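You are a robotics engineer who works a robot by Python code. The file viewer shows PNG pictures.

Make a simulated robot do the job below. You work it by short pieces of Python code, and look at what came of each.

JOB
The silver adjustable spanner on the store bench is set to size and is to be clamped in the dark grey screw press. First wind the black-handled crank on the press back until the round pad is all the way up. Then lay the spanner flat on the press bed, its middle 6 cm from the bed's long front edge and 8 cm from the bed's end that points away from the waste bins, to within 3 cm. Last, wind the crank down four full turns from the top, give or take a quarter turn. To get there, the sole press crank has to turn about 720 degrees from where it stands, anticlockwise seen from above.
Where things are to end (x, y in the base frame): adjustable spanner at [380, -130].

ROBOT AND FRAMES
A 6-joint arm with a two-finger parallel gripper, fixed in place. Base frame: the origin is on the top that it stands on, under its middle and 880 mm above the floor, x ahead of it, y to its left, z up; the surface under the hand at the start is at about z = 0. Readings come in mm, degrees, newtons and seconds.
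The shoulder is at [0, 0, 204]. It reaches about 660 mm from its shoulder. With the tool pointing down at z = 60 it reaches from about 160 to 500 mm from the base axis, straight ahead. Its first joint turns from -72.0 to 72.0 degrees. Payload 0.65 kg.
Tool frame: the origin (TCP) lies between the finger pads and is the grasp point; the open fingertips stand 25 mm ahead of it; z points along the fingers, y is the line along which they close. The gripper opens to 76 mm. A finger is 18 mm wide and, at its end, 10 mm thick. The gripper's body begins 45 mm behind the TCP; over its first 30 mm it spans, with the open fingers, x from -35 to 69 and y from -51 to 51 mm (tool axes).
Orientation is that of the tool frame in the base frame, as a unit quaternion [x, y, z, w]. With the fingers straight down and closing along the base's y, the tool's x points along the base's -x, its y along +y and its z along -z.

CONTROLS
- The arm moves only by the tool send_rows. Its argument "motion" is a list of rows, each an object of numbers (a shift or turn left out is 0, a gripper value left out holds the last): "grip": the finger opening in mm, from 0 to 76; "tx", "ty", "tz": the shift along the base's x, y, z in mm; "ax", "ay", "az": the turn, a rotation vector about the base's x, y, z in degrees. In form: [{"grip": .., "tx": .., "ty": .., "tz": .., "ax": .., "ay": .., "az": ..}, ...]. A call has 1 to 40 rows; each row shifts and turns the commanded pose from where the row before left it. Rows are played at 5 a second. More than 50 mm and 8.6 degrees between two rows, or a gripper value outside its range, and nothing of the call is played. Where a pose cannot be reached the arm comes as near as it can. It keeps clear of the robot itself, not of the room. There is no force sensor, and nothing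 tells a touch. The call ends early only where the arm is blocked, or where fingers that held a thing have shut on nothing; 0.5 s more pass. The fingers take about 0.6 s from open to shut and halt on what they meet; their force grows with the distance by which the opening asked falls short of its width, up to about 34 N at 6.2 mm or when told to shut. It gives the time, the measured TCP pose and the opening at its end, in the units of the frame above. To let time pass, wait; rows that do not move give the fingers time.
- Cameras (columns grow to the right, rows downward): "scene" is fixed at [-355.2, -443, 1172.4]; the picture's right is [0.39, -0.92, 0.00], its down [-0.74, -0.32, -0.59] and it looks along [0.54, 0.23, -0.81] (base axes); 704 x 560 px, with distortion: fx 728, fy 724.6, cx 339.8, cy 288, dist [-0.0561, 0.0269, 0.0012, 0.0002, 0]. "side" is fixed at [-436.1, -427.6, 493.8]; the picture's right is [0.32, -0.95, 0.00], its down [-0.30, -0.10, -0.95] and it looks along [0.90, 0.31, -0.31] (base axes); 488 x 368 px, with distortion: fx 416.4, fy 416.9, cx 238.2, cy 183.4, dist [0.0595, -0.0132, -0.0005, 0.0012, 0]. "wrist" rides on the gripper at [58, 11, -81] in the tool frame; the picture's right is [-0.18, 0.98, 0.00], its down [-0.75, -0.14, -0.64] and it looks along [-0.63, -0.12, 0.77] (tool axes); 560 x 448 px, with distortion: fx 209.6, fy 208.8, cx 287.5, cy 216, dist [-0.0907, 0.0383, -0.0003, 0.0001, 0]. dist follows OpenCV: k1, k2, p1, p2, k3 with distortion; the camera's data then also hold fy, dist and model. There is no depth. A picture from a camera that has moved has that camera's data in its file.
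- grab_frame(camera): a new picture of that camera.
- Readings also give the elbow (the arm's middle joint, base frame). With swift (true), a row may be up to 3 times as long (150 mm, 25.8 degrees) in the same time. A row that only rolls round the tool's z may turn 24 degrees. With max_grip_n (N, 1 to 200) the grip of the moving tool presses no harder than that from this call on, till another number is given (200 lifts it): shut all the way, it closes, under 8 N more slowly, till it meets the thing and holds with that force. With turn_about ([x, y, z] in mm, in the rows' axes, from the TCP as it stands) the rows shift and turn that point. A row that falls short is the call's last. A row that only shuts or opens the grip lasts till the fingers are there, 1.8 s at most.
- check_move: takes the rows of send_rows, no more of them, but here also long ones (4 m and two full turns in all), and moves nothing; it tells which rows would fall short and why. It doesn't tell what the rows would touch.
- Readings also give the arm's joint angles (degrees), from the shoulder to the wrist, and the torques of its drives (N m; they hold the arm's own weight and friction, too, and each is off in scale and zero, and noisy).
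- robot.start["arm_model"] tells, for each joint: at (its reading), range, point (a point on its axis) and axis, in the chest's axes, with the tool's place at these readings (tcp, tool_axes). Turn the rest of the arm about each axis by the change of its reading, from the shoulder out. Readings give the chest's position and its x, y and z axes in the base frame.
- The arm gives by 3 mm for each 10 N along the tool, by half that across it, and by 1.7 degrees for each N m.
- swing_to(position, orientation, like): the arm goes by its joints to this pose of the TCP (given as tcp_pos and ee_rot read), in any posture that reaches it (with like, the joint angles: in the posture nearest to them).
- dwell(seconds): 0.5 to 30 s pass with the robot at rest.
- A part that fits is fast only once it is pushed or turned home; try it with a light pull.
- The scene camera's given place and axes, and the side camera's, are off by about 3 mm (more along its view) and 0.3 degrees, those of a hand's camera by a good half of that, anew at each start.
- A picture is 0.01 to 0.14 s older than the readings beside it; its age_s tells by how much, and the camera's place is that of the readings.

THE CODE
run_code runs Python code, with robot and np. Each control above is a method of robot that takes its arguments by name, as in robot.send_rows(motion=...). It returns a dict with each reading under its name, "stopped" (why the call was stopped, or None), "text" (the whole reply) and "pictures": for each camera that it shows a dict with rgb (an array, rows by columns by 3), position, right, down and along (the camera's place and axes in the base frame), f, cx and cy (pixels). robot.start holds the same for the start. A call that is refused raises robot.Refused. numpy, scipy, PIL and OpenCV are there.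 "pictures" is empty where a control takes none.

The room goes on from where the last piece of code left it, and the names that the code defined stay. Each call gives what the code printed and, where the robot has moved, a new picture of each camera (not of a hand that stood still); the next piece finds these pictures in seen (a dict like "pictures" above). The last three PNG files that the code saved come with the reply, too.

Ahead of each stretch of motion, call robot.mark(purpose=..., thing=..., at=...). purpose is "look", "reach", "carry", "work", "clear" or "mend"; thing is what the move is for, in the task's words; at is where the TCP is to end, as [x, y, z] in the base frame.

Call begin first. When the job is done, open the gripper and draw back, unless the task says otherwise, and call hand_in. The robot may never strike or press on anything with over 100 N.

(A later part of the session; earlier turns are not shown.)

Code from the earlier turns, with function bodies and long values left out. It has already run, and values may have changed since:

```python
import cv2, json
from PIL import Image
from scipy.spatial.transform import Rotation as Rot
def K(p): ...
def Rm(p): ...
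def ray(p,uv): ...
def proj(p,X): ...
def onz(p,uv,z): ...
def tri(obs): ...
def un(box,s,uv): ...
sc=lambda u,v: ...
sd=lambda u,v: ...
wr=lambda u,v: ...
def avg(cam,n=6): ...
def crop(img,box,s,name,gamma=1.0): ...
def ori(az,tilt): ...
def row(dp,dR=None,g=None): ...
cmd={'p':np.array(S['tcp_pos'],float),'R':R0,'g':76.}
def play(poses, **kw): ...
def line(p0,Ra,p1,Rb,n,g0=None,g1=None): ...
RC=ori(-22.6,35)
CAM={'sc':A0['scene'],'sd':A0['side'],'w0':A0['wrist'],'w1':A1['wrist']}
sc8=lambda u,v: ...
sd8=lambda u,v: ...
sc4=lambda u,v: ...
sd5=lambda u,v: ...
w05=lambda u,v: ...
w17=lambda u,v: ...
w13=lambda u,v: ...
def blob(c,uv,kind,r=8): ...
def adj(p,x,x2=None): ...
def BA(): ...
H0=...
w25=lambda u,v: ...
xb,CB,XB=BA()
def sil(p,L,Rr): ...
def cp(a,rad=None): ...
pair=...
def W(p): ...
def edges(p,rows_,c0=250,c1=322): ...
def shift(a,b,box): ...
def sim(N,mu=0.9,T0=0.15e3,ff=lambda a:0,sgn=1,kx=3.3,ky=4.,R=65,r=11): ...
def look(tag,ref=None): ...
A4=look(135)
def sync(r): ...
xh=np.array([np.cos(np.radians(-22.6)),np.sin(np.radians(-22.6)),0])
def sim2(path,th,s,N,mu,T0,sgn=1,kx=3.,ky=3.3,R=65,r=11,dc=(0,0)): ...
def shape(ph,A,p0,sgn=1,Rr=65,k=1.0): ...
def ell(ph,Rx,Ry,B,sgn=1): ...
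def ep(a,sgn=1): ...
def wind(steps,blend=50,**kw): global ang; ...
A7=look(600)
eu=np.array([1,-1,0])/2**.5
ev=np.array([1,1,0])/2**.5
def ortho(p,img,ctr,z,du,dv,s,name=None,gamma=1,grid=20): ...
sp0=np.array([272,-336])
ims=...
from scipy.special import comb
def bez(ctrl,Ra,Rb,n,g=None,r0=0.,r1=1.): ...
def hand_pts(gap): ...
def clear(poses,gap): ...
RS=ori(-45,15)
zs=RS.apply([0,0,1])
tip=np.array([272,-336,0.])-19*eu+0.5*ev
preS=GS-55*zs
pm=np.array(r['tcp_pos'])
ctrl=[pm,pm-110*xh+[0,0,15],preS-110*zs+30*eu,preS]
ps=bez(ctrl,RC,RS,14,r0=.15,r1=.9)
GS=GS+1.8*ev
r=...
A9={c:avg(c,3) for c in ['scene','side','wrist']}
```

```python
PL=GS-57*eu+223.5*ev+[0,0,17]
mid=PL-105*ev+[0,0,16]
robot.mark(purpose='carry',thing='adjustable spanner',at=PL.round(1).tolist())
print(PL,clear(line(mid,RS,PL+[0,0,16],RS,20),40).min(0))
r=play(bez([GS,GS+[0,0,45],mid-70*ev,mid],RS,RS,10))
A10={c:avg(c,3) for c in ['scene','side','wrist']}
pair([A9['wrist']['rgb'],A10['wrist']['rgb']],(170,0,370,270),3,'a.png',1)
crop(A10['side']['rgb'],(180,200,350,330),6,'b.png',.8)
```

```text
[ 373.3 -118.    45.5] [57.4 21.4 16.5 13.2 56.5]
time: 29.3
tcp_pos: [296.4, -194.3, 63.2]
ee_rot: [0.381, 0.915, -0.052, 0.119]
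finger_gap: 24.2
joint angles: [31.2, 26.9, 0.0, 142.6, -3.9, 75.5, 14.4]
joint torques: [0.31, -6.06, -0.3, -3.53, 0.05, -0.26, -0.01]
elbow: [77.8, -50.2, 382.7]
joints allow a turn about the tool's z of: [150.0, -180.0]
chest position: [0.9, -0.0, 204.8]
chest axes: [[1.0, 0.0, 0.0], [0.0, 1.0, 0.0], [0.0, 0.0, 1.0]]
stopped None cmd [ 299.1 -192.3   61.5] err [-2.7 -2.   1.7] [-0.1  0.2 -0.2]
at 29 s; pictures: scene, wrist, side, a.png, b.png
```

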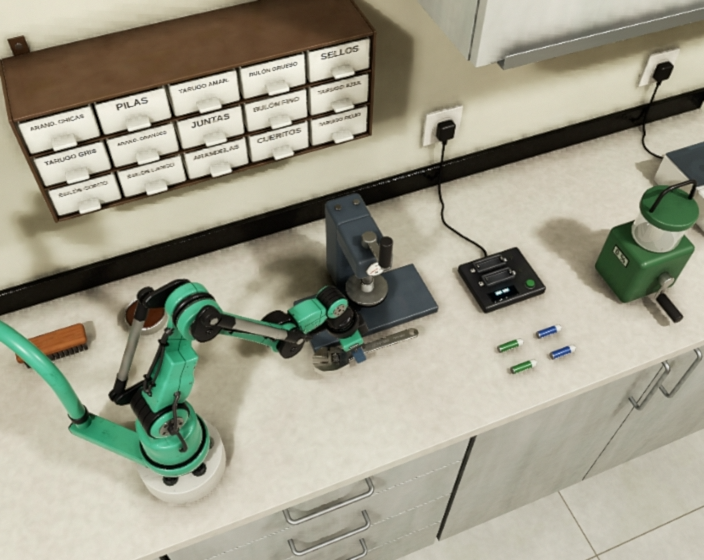

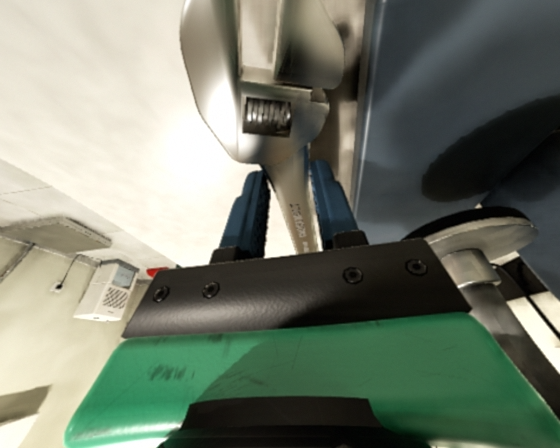

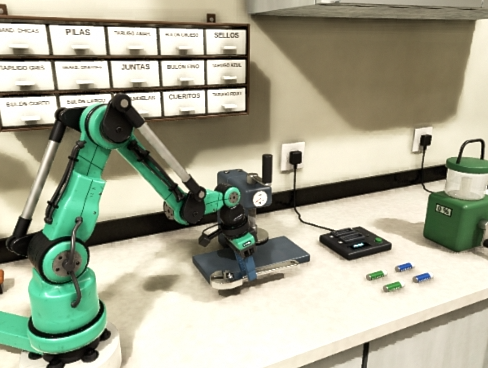

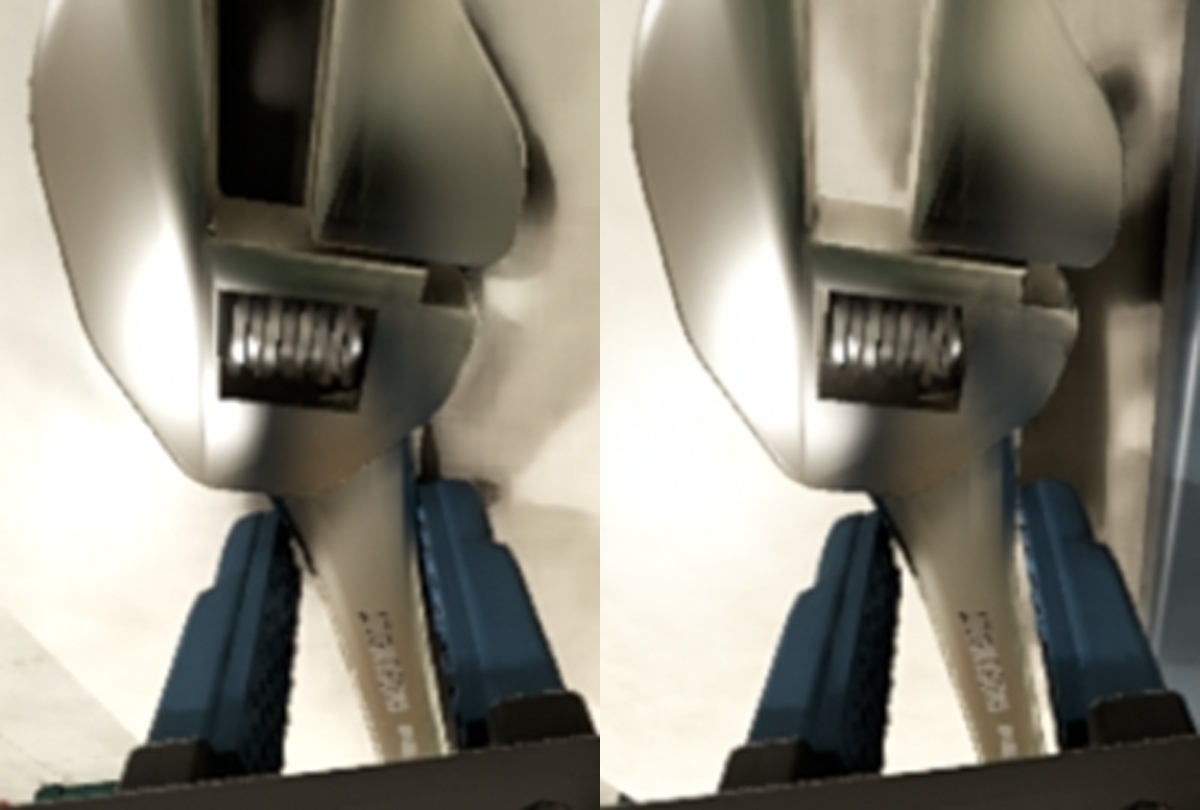

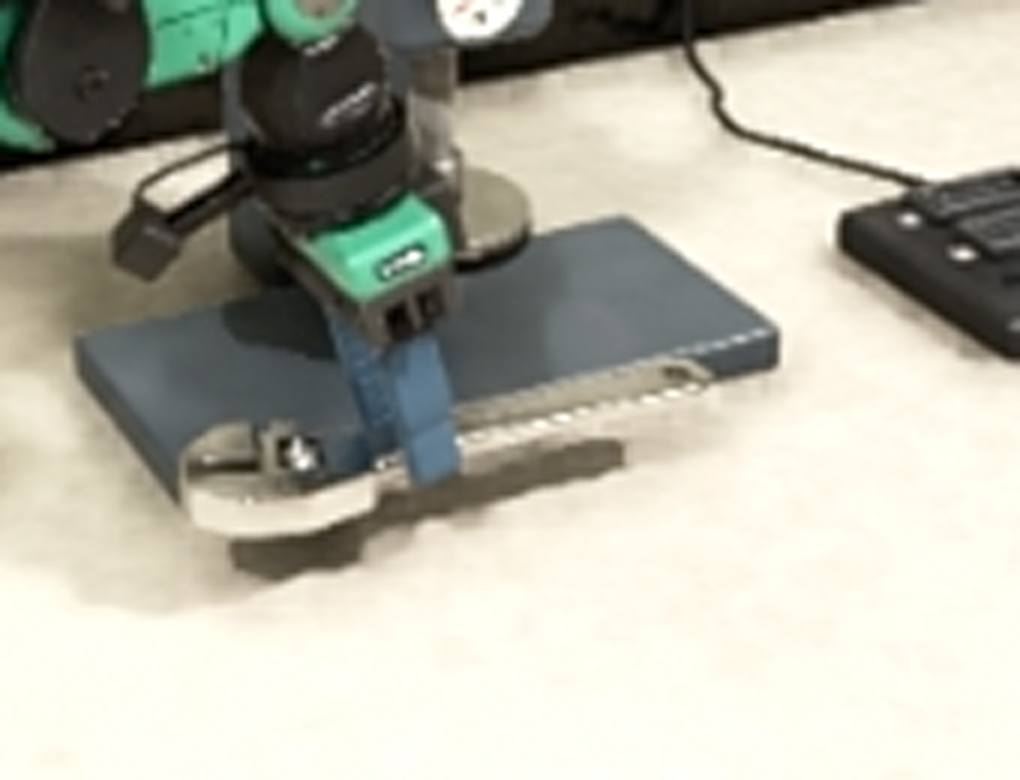

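```python
w=W(A10['wrist'])
B=lambda u,v,z:np.array([380,-130,0])+u*eu+v*ev+[0,0,z]
s=4;x0,y0=330,0
im=cv2.resize((255*(A10['wrist']['rgb'][y0:300,x0:560]/255.)**.6).astype(np.uint8),None,fx=s,fy=s,interpolation=cv2.INTER_CUBIC)
def dots(im,p,X,org,s,col):
    for uv in proj(p,X): cv2.circle(im,tuple(np.round((uv-org+.5)*s-.5).astype(int).tolist()),1,col,-1)
for z,col in[(0,(255,0,0)),(17,(0,255,0))]:dots(im,w,[B(u,-56.5,z) for u in range(-75,186,5)],np.array([x0,y0]),s,col)
for z,col in[(58,(255,0,0)),(71,(0,255,0))]:dots(im,w,[B(55.5+40*np.cos(a),3.9+40*np.sin(a),z) for a in np.arange(0,6.3,.1)],np.array([x0,y0]),s,col)
Image.fromarray(im).save('a.png')
s=8;x0,y0=185,220
im=cv2.resize((255*(A7['side']['rgb'][y0:295,x0:320]/255.)**.7).astype(np.uint8),None,fx=s,fy=s,interpolation=cv2.INTER_CUBIC)
for z,col in[(0,(255,0,0)),(17,(0,255,0))]:
    dots(im,CB['sd'],[B(u,v,z) for u in range(-75,186,5) for v in(-56.5,62)]+[B(u,v,z) for u in(-75,185) for v in range(-56,62,5)],np.array([x0,y0]),s,col)
for z,col in[(58,(255,0,0)),(71,(0,255,0))]:dots(im,CB['sd'],[B(55.5+40*np.cos(a),3.9+40*np.sin(a),z) for a in np.arange(0,6.3,.1)],np.array([x0,y0]),s,col)
Image.fromarray(im).save('b.png')
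```

```text
at 29 s; pictures: a.png, b.png
```

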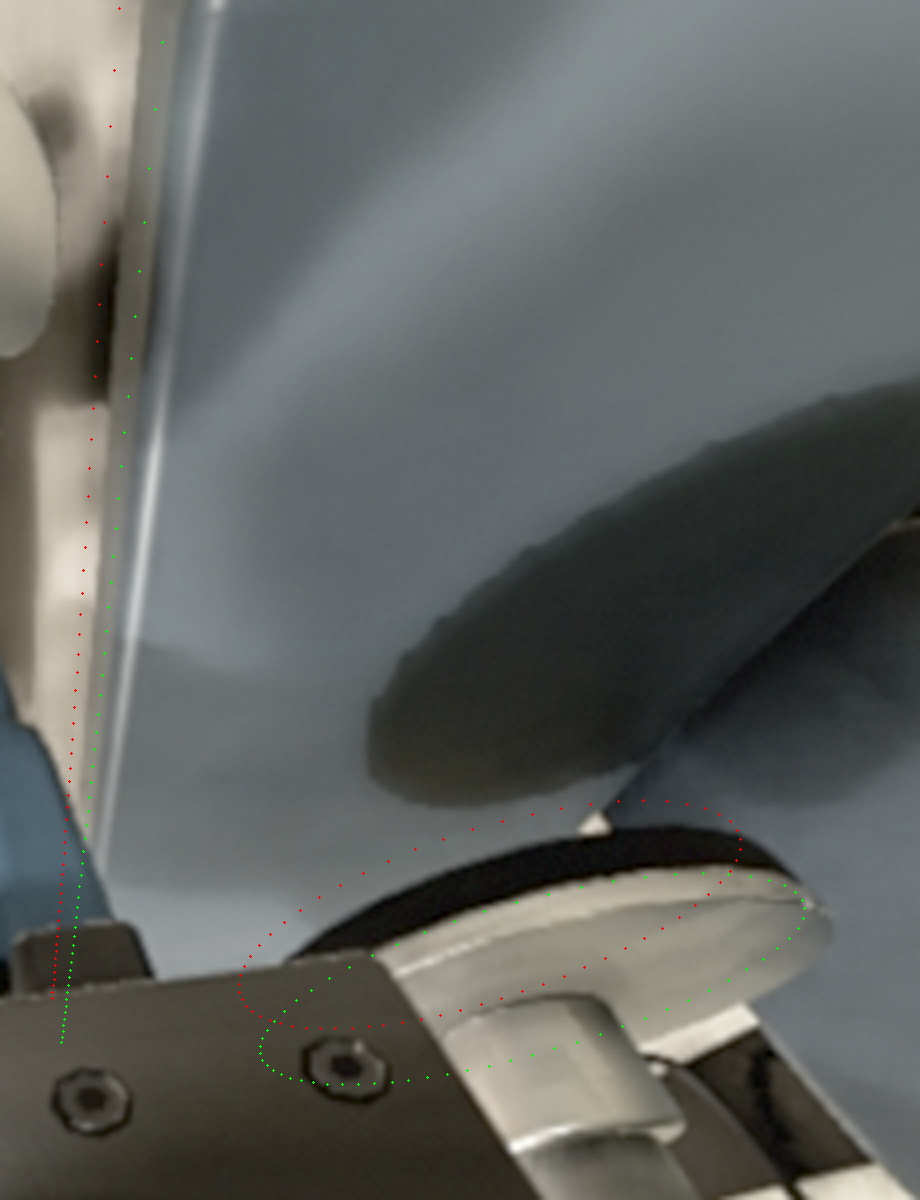

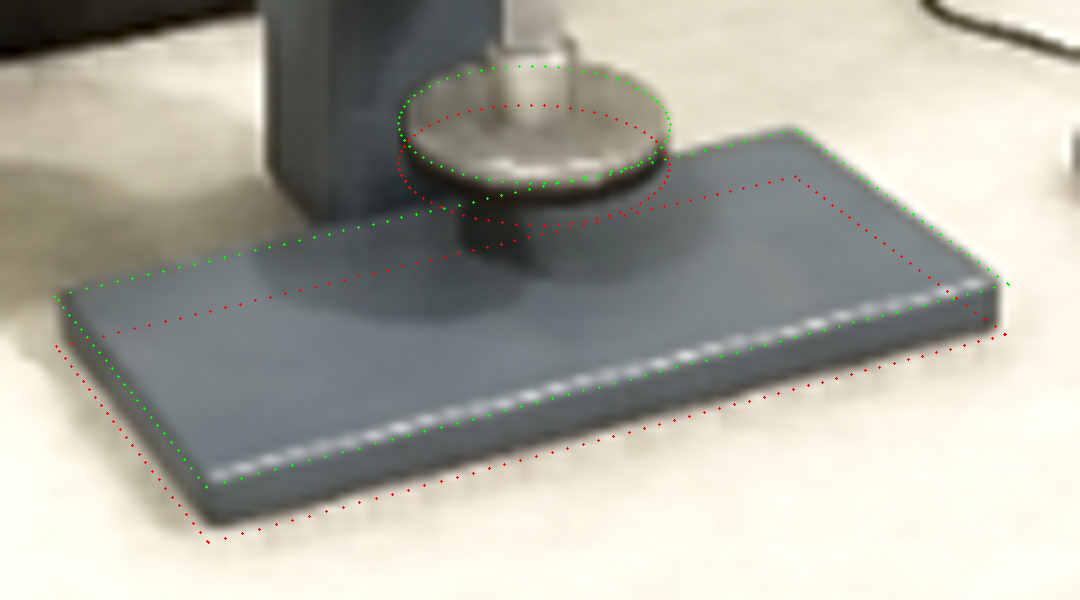

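```python
PL=PL+3*ev;PL[2]=47
robot.mark(purpose='carry',thing='adjustable spanner',at=PL.round(1).tolist())
r=play(bez([mid,PL+[0,0,14]-10*ev,PL+[0,0,20],PL],RS,RS,11))
A11={c:avg(c,3) for c in ['scene','side','wrist']}
pair([A9['wrist']['rgb'],A11['wrist']['rgb']],(170,0,370,270),3,'a.png',.8)
crop(A11['side']['rgb'],(170,180,330,300),6,'b.png',.8)
```

```text
time: 31.8
tcp_pos: [372.5, -115.4, 48.8]
ee_rot: [0.38, 0.915, -0.053, 0.12]
finger_gap: 24.2
joint angles: [13.9, 38.2, 0.0, 139.4, -8.1, 77.2, 32.2]
joint torques: [-0.28, -6.84, -0.21, -2.57, 0.06, 0.18, 0.03]
elbow: [121.9, -32.6, 362.7]
joints allow a turn about the tool's z of: [140.0, -200.0]
chest position: [0.9, -0.0, 204.8]
chest axes: [[1.0, 0.0, 0.0], [0.0, 1.0, 0.0], [0.0, 0.0, 1.0]]
stopped None cmd [ 375.5 -115.9   47. ] err [-3.   0.5  1.8] [-0.3  0.2 -0.2]
at 32 s; pictures: scene, wrist, side, a.png, b.png
```

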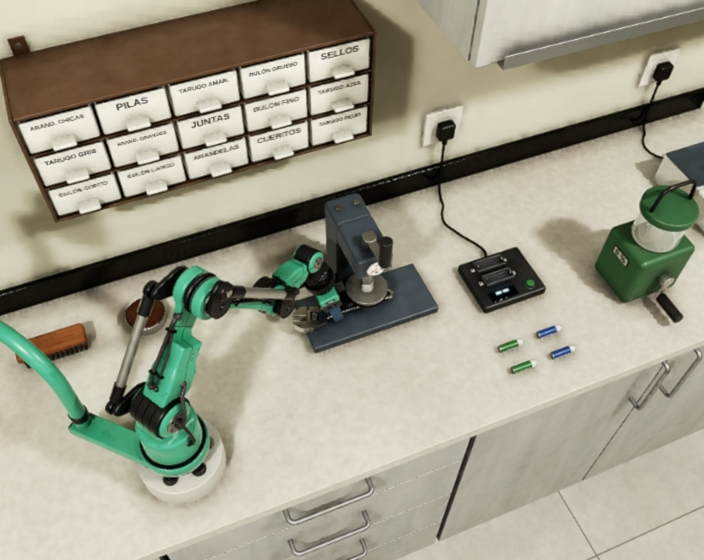

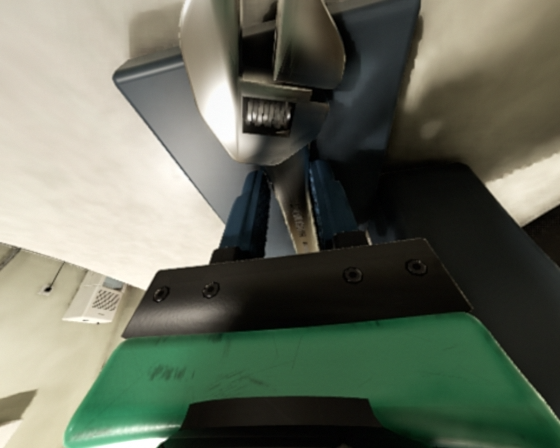

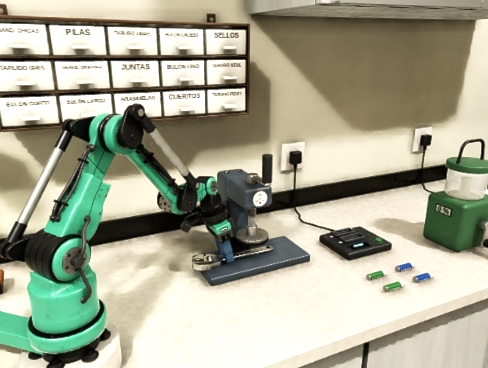

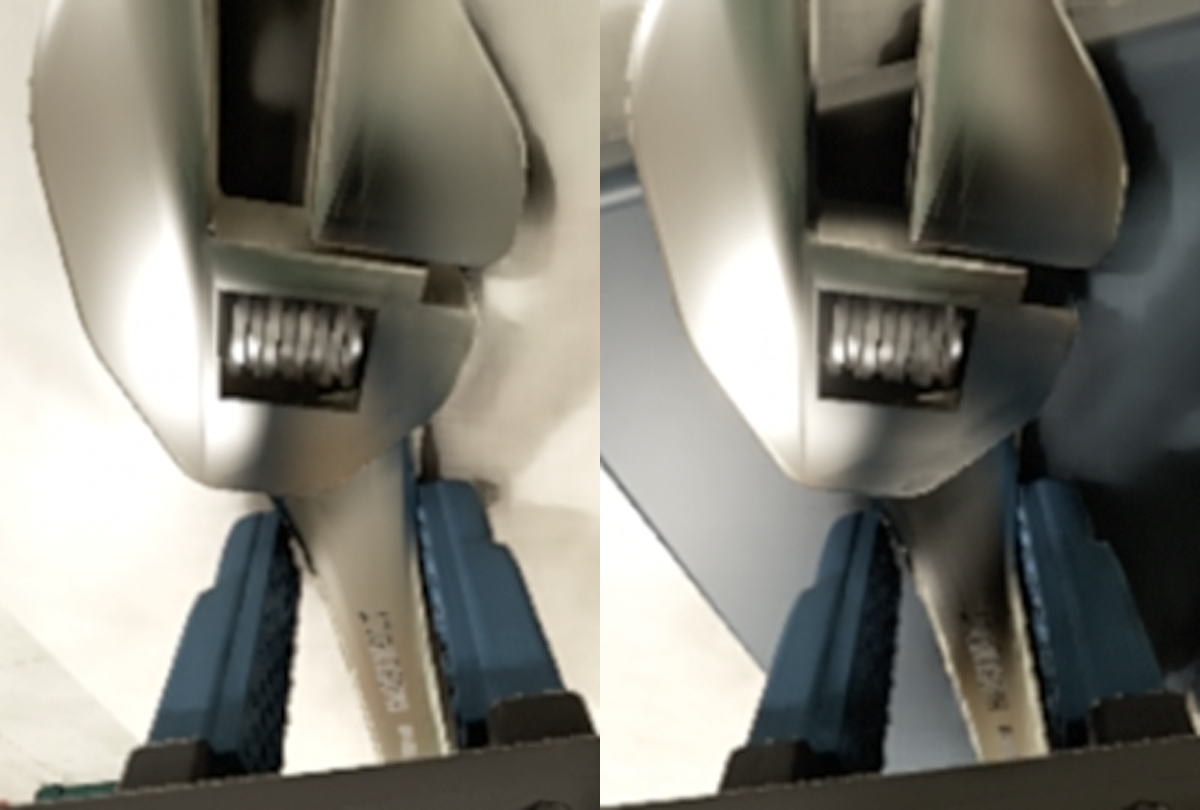

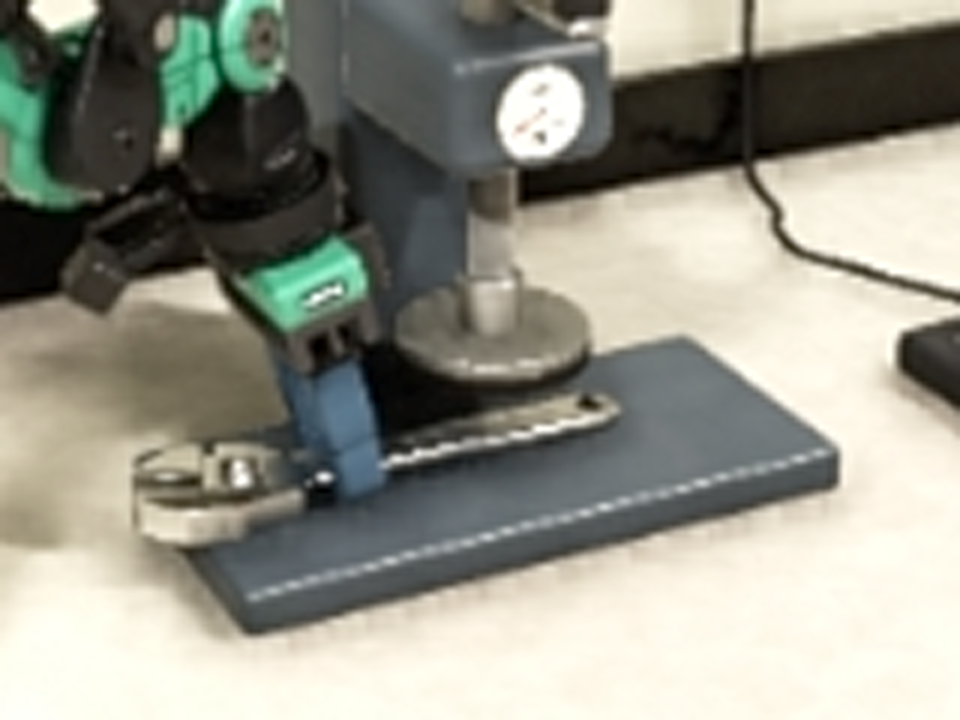

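```python
H1=H0+2.5*xh;H1[2]=257
ctrl=[PL,PL-110*zs-15*eu,H1-190*xh+[0,0,-10],H1-75*xh+[0,0,25],H1]
dense=bez(ctrl,RS,RC,120,r0=.1,r1=.8)
cl=clear(dense,48);print(cl.min(0),cl.argmin(0))
ps=bez(ctrl,RS,RC,17,r0=.1,r1=.8);print(np.array([p for p,_,_ in ps]))
if cl.min()>7:
    robot.mark(purpose='clear',thing='adjustable spanner',at=PL.round(1).tolist())
    r=play([(PL,RS,48)])
    robot.mark(purpose='reach',thing='black-handled crank',at=H1.round(1).tolist())
    r=play(ps)
    A12=look('regrasp')
    ortho(CB['sc'],A12['scene']['rgb'],[380,-130],29,200,80,2.5,'c.png',gamma=.7)
```

```text
[12.7 26.7 23.5 11.8  9.4] [ 99  11   0   0 119]
[[ 374.5 -115.    50.2]
 [ 371.4 -112.8   59.1]
 [ 365.7 -110.2   72.9]
 [ 356.9 -108.3   90.5]
 [ 345.1 -107.9  110.8]
 [ 331.1 -109.7  133.2]
 [ 315.9 -114.2  157. ]
 [ 301.2 -121.8  181.8]
 [ 289.8 -133.2  207.3]
 [ 286.2 -148.9  232.1]
 [ 295.8 -167.1  251.4]
 [ 314.7 -182.6  261.1]
 [ 334.9 -194.2  263.9]
 [ 352.7 -202.7  263. ]
 [ 366.4 -208.7  260.5]
 [ 375.1 -212.3  258. ]
 [ 378.1 -213.6  257. ]]
time: 32.6
tcp_pos: [372.8, -115.1, 49.3]
ee_rot: [0.38, 0.916, -0.052, 0.121]
finger_gap: 48.4
joint angles: [13.9, 38.4, 0.0, 139.7, -8.1, 77.2, 32.2]
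joint torques: [-0.11, -6.61, -0.18, -3.39, -0.04, -0.14, 0.02]
elbow: [120.6, -30.7, 362.9]
joints allow a turn about the tool's z of: [140.0, -200.0]
chest position: [0.9, -0.0, 204.8]
chest axes: [[1.0, 0.0, 0.0], [0.0, 1.0, 0.0], [0.0, 0.0, 1.0]]
stopped None cmd [ 375.5 -115.9   47. ] err [-2.7  0.8  2.3] [-0.2  0.  -0.1]
time: 36.3
tcp_pos: [375.8, -214.1, 258.1]
ee_rot: [0.189, 0.935, -0.059, 0.294]
finger_gap: 48.4
joint angles: [31.5, 11.1, 0.0, 91.8, 6.0, 55.5, -10.4]
joint torques: [-0.46, -5.36, -0.31, -5.0, 0.05, -0.4, 0.07]
elbow: [31.1, -17.5, 399.0]
joints allow a turn about the tool's z of: [180.0, -160.0]
chest position: [0.9, -0.0, 204.8]
chest axes: [[1.0, 0.0, 0.0], [0.0, 1.0, 0.0], [0.0, 0.0, 1.0]]
stopped None cmd [ 378.1 -213.6  257. ] err [-2.3 -0.5  1.1] [ 0.1  0.1 -0.2]
pad side [0.981, -0.1, -6.3] scene [0.927, 0.2, -4.7] bed [1.0, -0.0, 0.0]
at 36 s; pictures: scene, wrist, side, a.png, b.png, c.png
```

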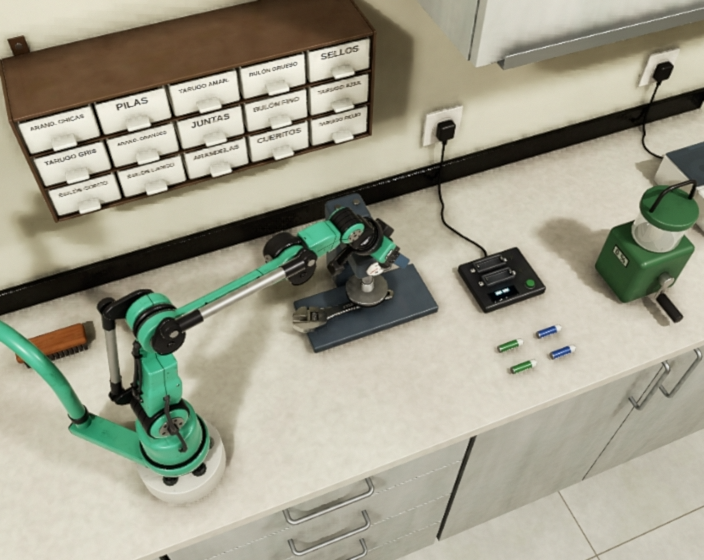

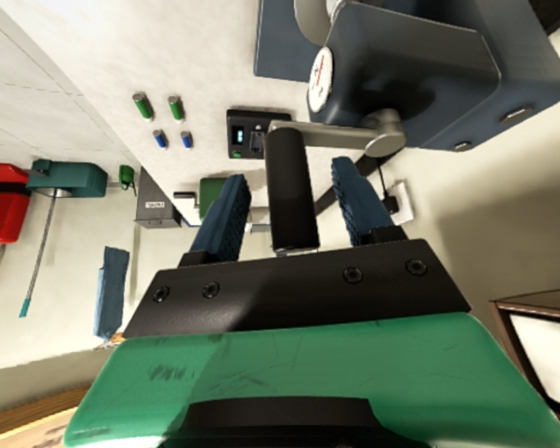

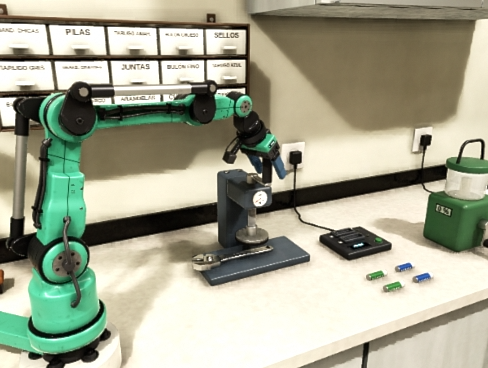

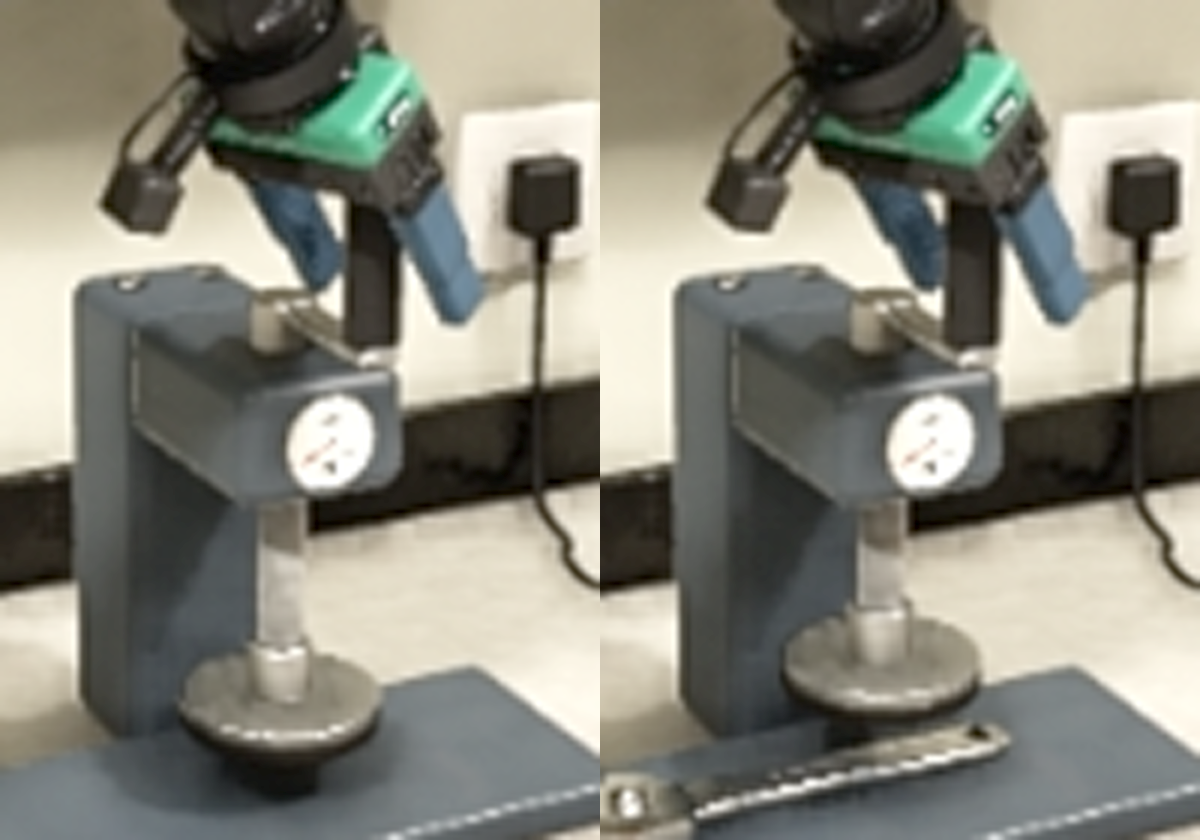

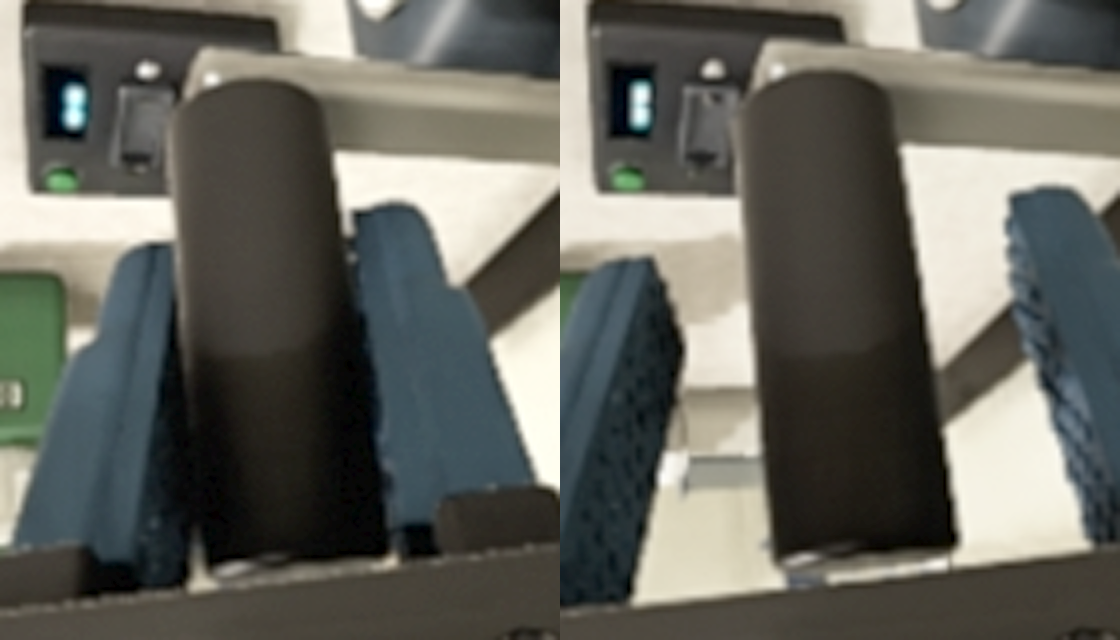

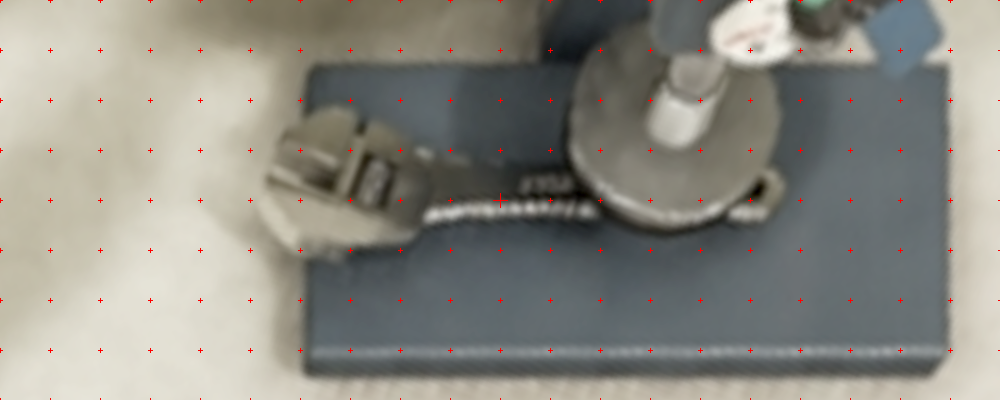

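```python
robot.mark(purpose='reach',thing='black-handled crank',at=H1.round(1).tolist())
r=play([(cmd['p'],RC,0)],max_grip_n=13)
ang=585.
if 19<r['finger_gap']<24:
    st=[4,9]+[12]*35+[10,5,2];print(len(st),sum(st))
    r=wind([-s for s in st])
    A13=look('d1')
```

```text
time: 38.4
tcp_pos: [376.5, -212.5, 256.5]
ee_rot: [0.189, 0.934, -0.06, 0.296]
finger_gap: 21.7
joint angles: [31.4, 10.9, 0.0, 92.0, 6.0, 55.3, -10.5]
joint torques: [2.25, -4.94, -0.2, -4.72, -0.46, -0.54, -0.03]
elbow: [33.0, -19.2, 400.6]
joints allow a turn about the tool's z of: [180.0, -160.0]
chest position: [0.9, -0.0, 204.8]
chest axes: [[1.0, 0.0, 0.0], [0.0, 1.0, 0.0], [0.0, 0.0, 1.0]]
stopped None cmd [ 378.1 -213.6  257. ] err [-1.6  1.1 -0.5] [-0.1 -0.2 -0.3]
40 450
time: 46.7
tcp_pos: [366.3, -119.6, 256.8]
ee_rot: [0.192, 0.934, -0.061, 0.295]
finger_gap: 21.7
joint angles: [16.4, -2.6, 0.0, 92.8, -4.8, 55.2, 8.3]
joint torques: [-1.79, -3.97, -0.2, -5.05, 0.73, -1.28, -0.06]
elbow: [-8.7, 2.1, 404.5]
joints allow a turn about the tool's z of: [160.0, -180.0]
chest position: [0.9, -0.0, 204.8]
chest axes: [[1.0, 0.0, 0.0], [0.0, 1.0, 0.0], [0.0, 0.0, 1.0]]
stopped None cmd [ 369.4 -117.8  257. ] err [-3.1 -1.8 -0.2] [-0.1 -0.  -0.6]
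ang cmd 135.0 off [-0.6 -0.7  0. ] err out/left -2.2 -2.8
pad side [0.931, 0.2, -2.75] scene [0.931, 0.3, -1.6] bed [1.0, -0.0, 0.0]
at 47 s; pictures: scene, wrist, side, a.png, b.png
```

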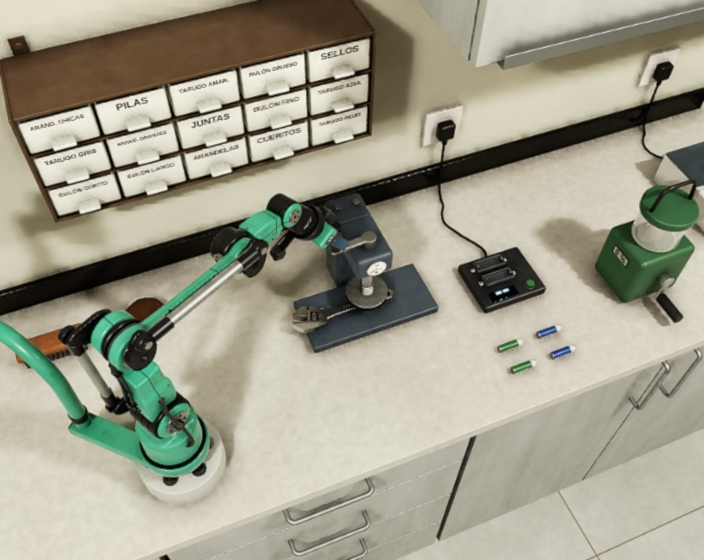

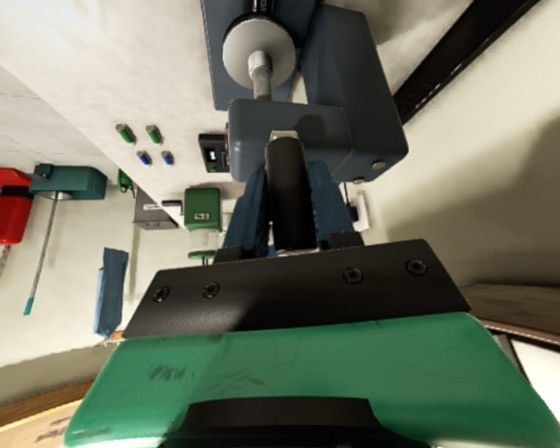

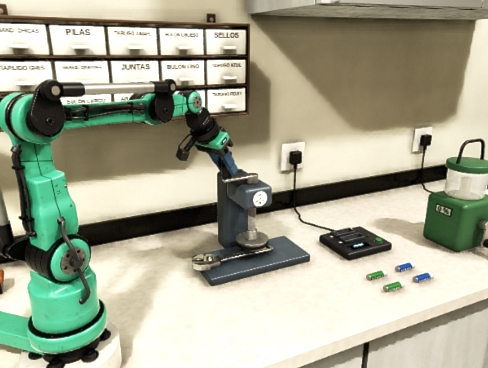

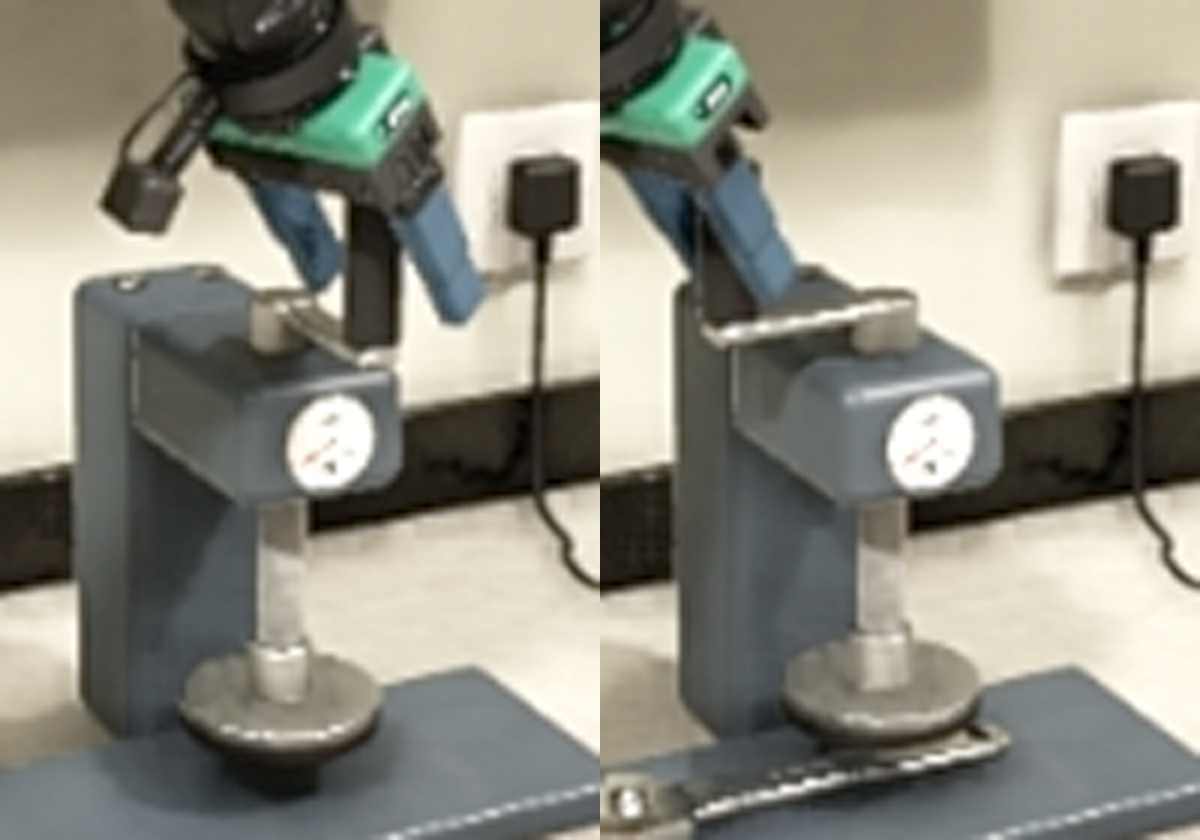

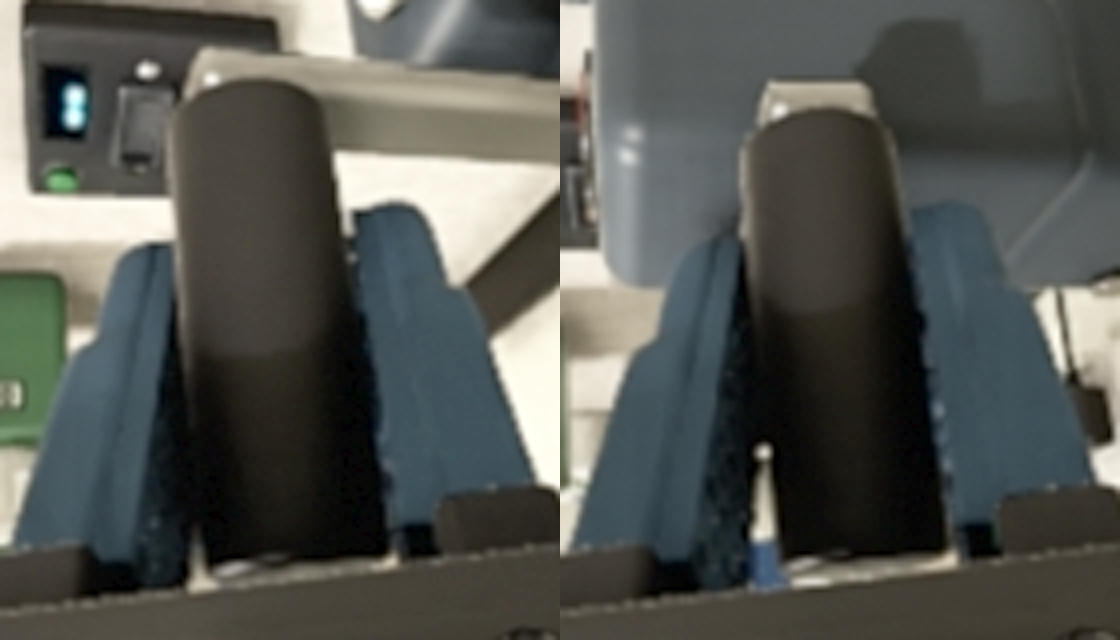

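```python
r=wind([-s for s in st])
if r and not r['stopped'] and 19<r['finger_gap']<24 and np.linalg.norm(np.array(r['tcp_pos'])-cmd['p'])<7:
    st2=[4,9]+[12]*27+[11,7,3,2];print(sum(st2))
    r=wind([-s for s in st2])
A14=look('d2')
print('turns down',(585-ang)/360)
pair([A12['side']['rgb'],A14['side']['rgb']],(185,180,290,290),6,'c.png')
```

```text
time: 55.2
tcp_pos: [469.9, -119.9, 257.8]
ee_rot: [0.189, 0.935, -0.06, 0.294]
finger_gap: 21.7
joint angles: [12.2, 26.7, 0.0, 86.9, -7.4, 55.7, 13.0]
joint torques: [3.46, -6.13, -0.24, -5.03, -0.92, -0.56, -0.11]
elbow: [88.7, -18.2, 381.9]
joints allow a turn about the tool's z of: [160.0, -180.0]
chest position: [0.9, -0.0, 204.8]
chest axes: [[1.0, 0.0, 0.0], [0.0, 1.0, 0.0], [0.0, 0.0, 1.0]]
stopped None cmd [ 471.  -122.1  257. ] err [-1.1  2.2  0.8] [-0.   0.1 -0.3]
ang cmd -315.0 off [0. 0. 0.] err out/left -1.8 1.6
360
time: 62.2
tcp_pos: [468.8, -119.9, 259.0]
ee_rot: [0.189, 0.935, -0.06, 0.296]
finger_gap: 21.7
joint angles: [12.3, 27.0, 0.0, 86.5, -7.4, 55.6, 12.9]
joint torques: [4.84, -6.74, -0.31, -4.93, -1.36, -0.21, -0.03]
elbow: [88.2, -21.3, 380.5]
joints allow a turn about the tool's z of: [160.0, -180.0]
chest position: [0.9, -0.0, 204.8]
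chest axes: [[1.0, 0.0, 0.0], [0.0, 1.0, 0.0], [0.0, 0.0, 1.0]]
stopped None cmd [ 471.  -122.1  257. ] err [-2.2  2.2  2. ] [-0.1 -0.1 -0.3]
ang cmd -675.0 off [0. 0. 0.] err out/left -2.8 1.2
pad side [0.906, 0.5, 4.5] scene [0.964, -0.3, 3.65] bed [1.0, -0.0, 0.0]
turns down 3.5
at 62 s; pictures: scene, wrist, side, a.png, b.png, c.png
```

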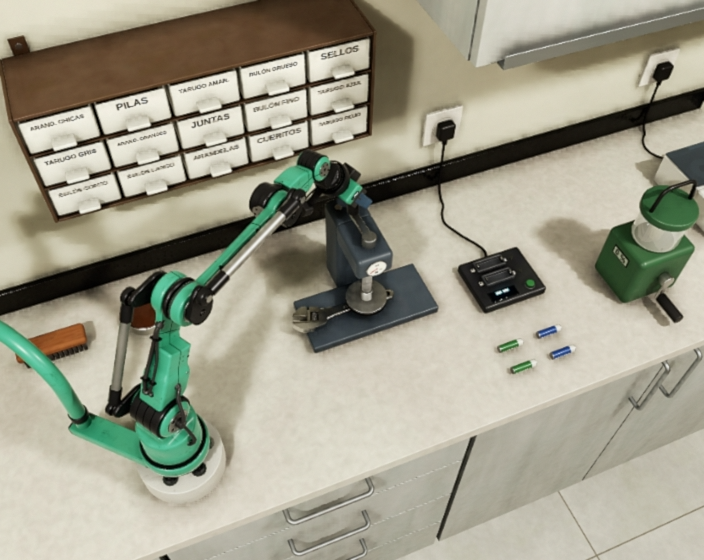

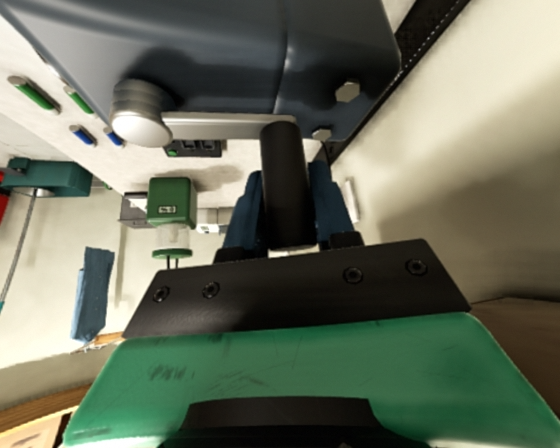

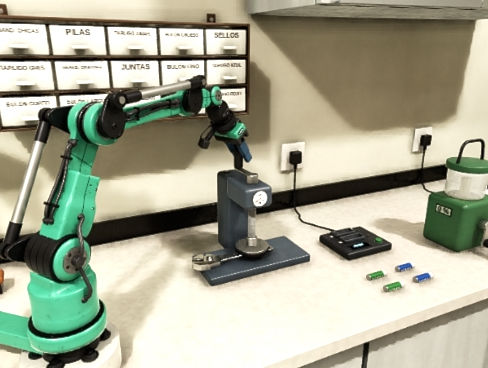

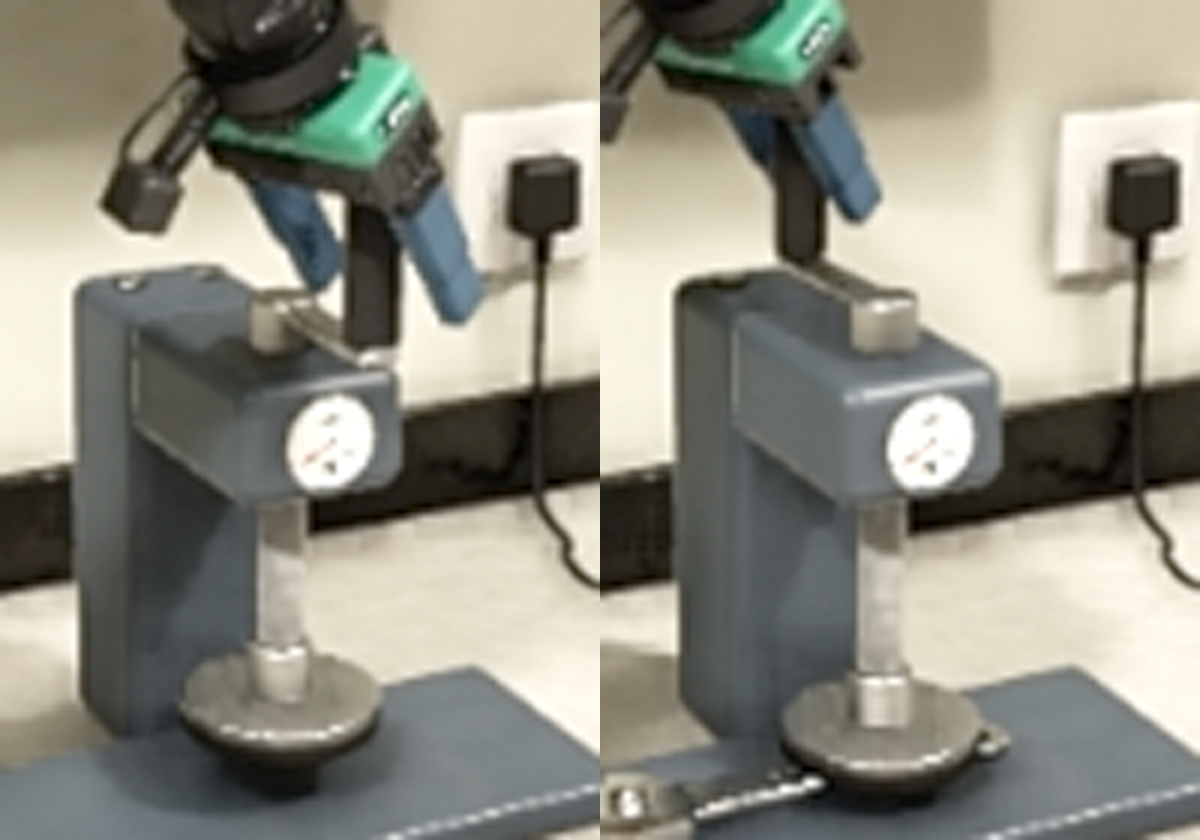

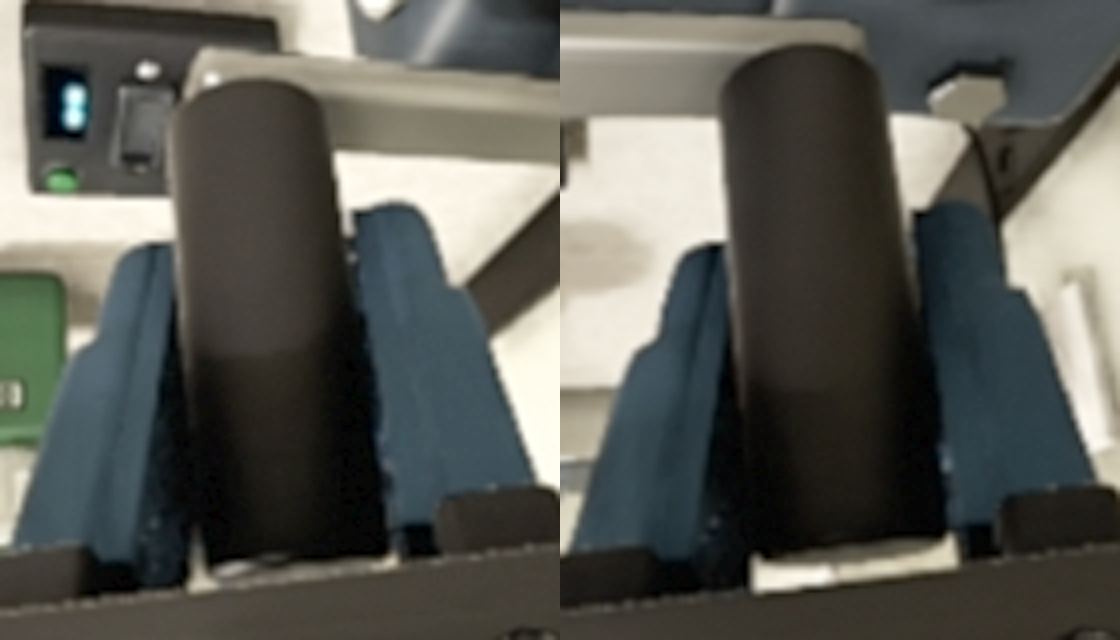

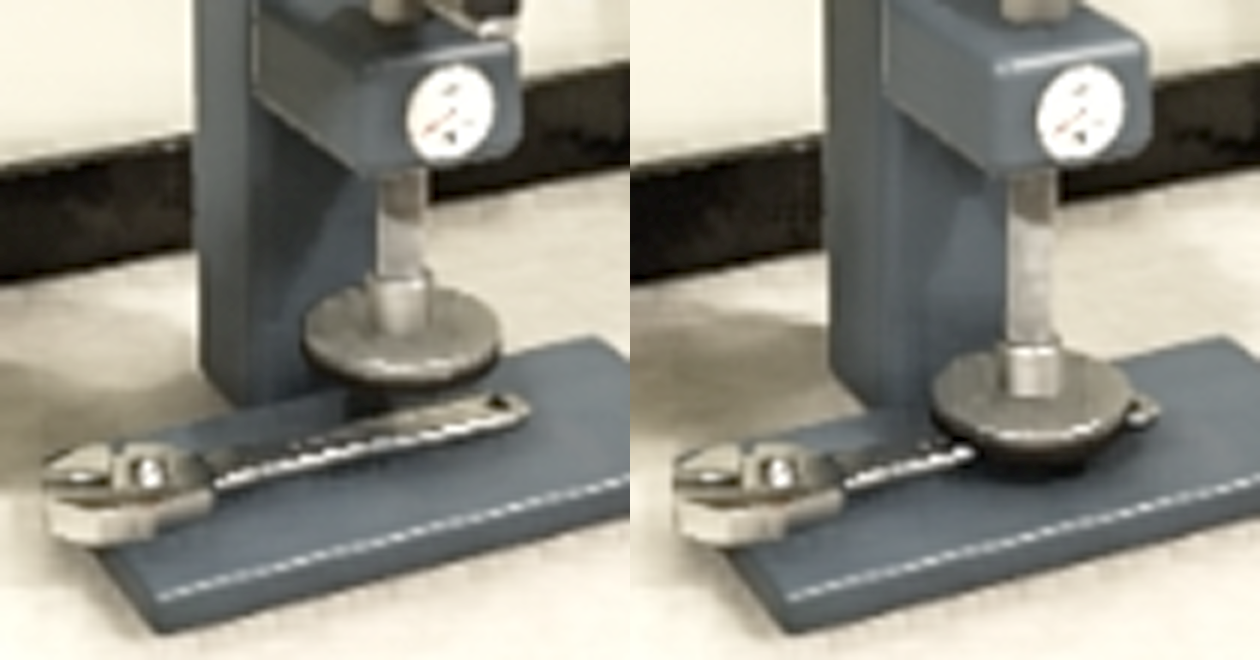

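```python
r=wind([-s for s in [4]+[8]*10+[6,3,2]])
A15=look('d3')
print('turns down',(585-ang)/360)
pair([A14['side']['rgb'],A15['side']['rgb']],(185,180,290,290),6,'c.png')
```

```text
time: 65.4
tcp_pos: [475.2, -221.1, 257.9]
ee_rot: [0.191, 0.934, -0.061, 0.296]
finger_gap: 21.8
joint angles: [25.3, 41.4, 0.0, 78.6, 1.6, 54.9, -2.7]
joint torques: [2.02, -8.23, -0.19, -4.65, -0.5, 0.18, -0.12]
elbow: [118.8, -57.4, 356.6]
joints allow a turn about the tool's z of: [170.0, -170.0]
chest position: [0.9, -0.0, 204.8]
chest axes: [[1.0, 0.0, 0.0], [0.0, 1.0, 0.0], [0.0, 0.0, 1.0]]
stopped None cmd [ 476.  -220.9  257. ] err [-0.8 -0.2  0.9] [-0.1 -0.1 -0.5]
ang cmd -770.0 off [0. 0. 0.] err out/left -0.6 -0.4
pad side [0.914, 0.6, 5.4] scene [0.965, -0.1, 4.2] bed [1.0, -0.0, 0.0]
turns down 3.763888888888889
at 65 s; pictures: scene, wrist, side, a.png, b.png, c.png
```

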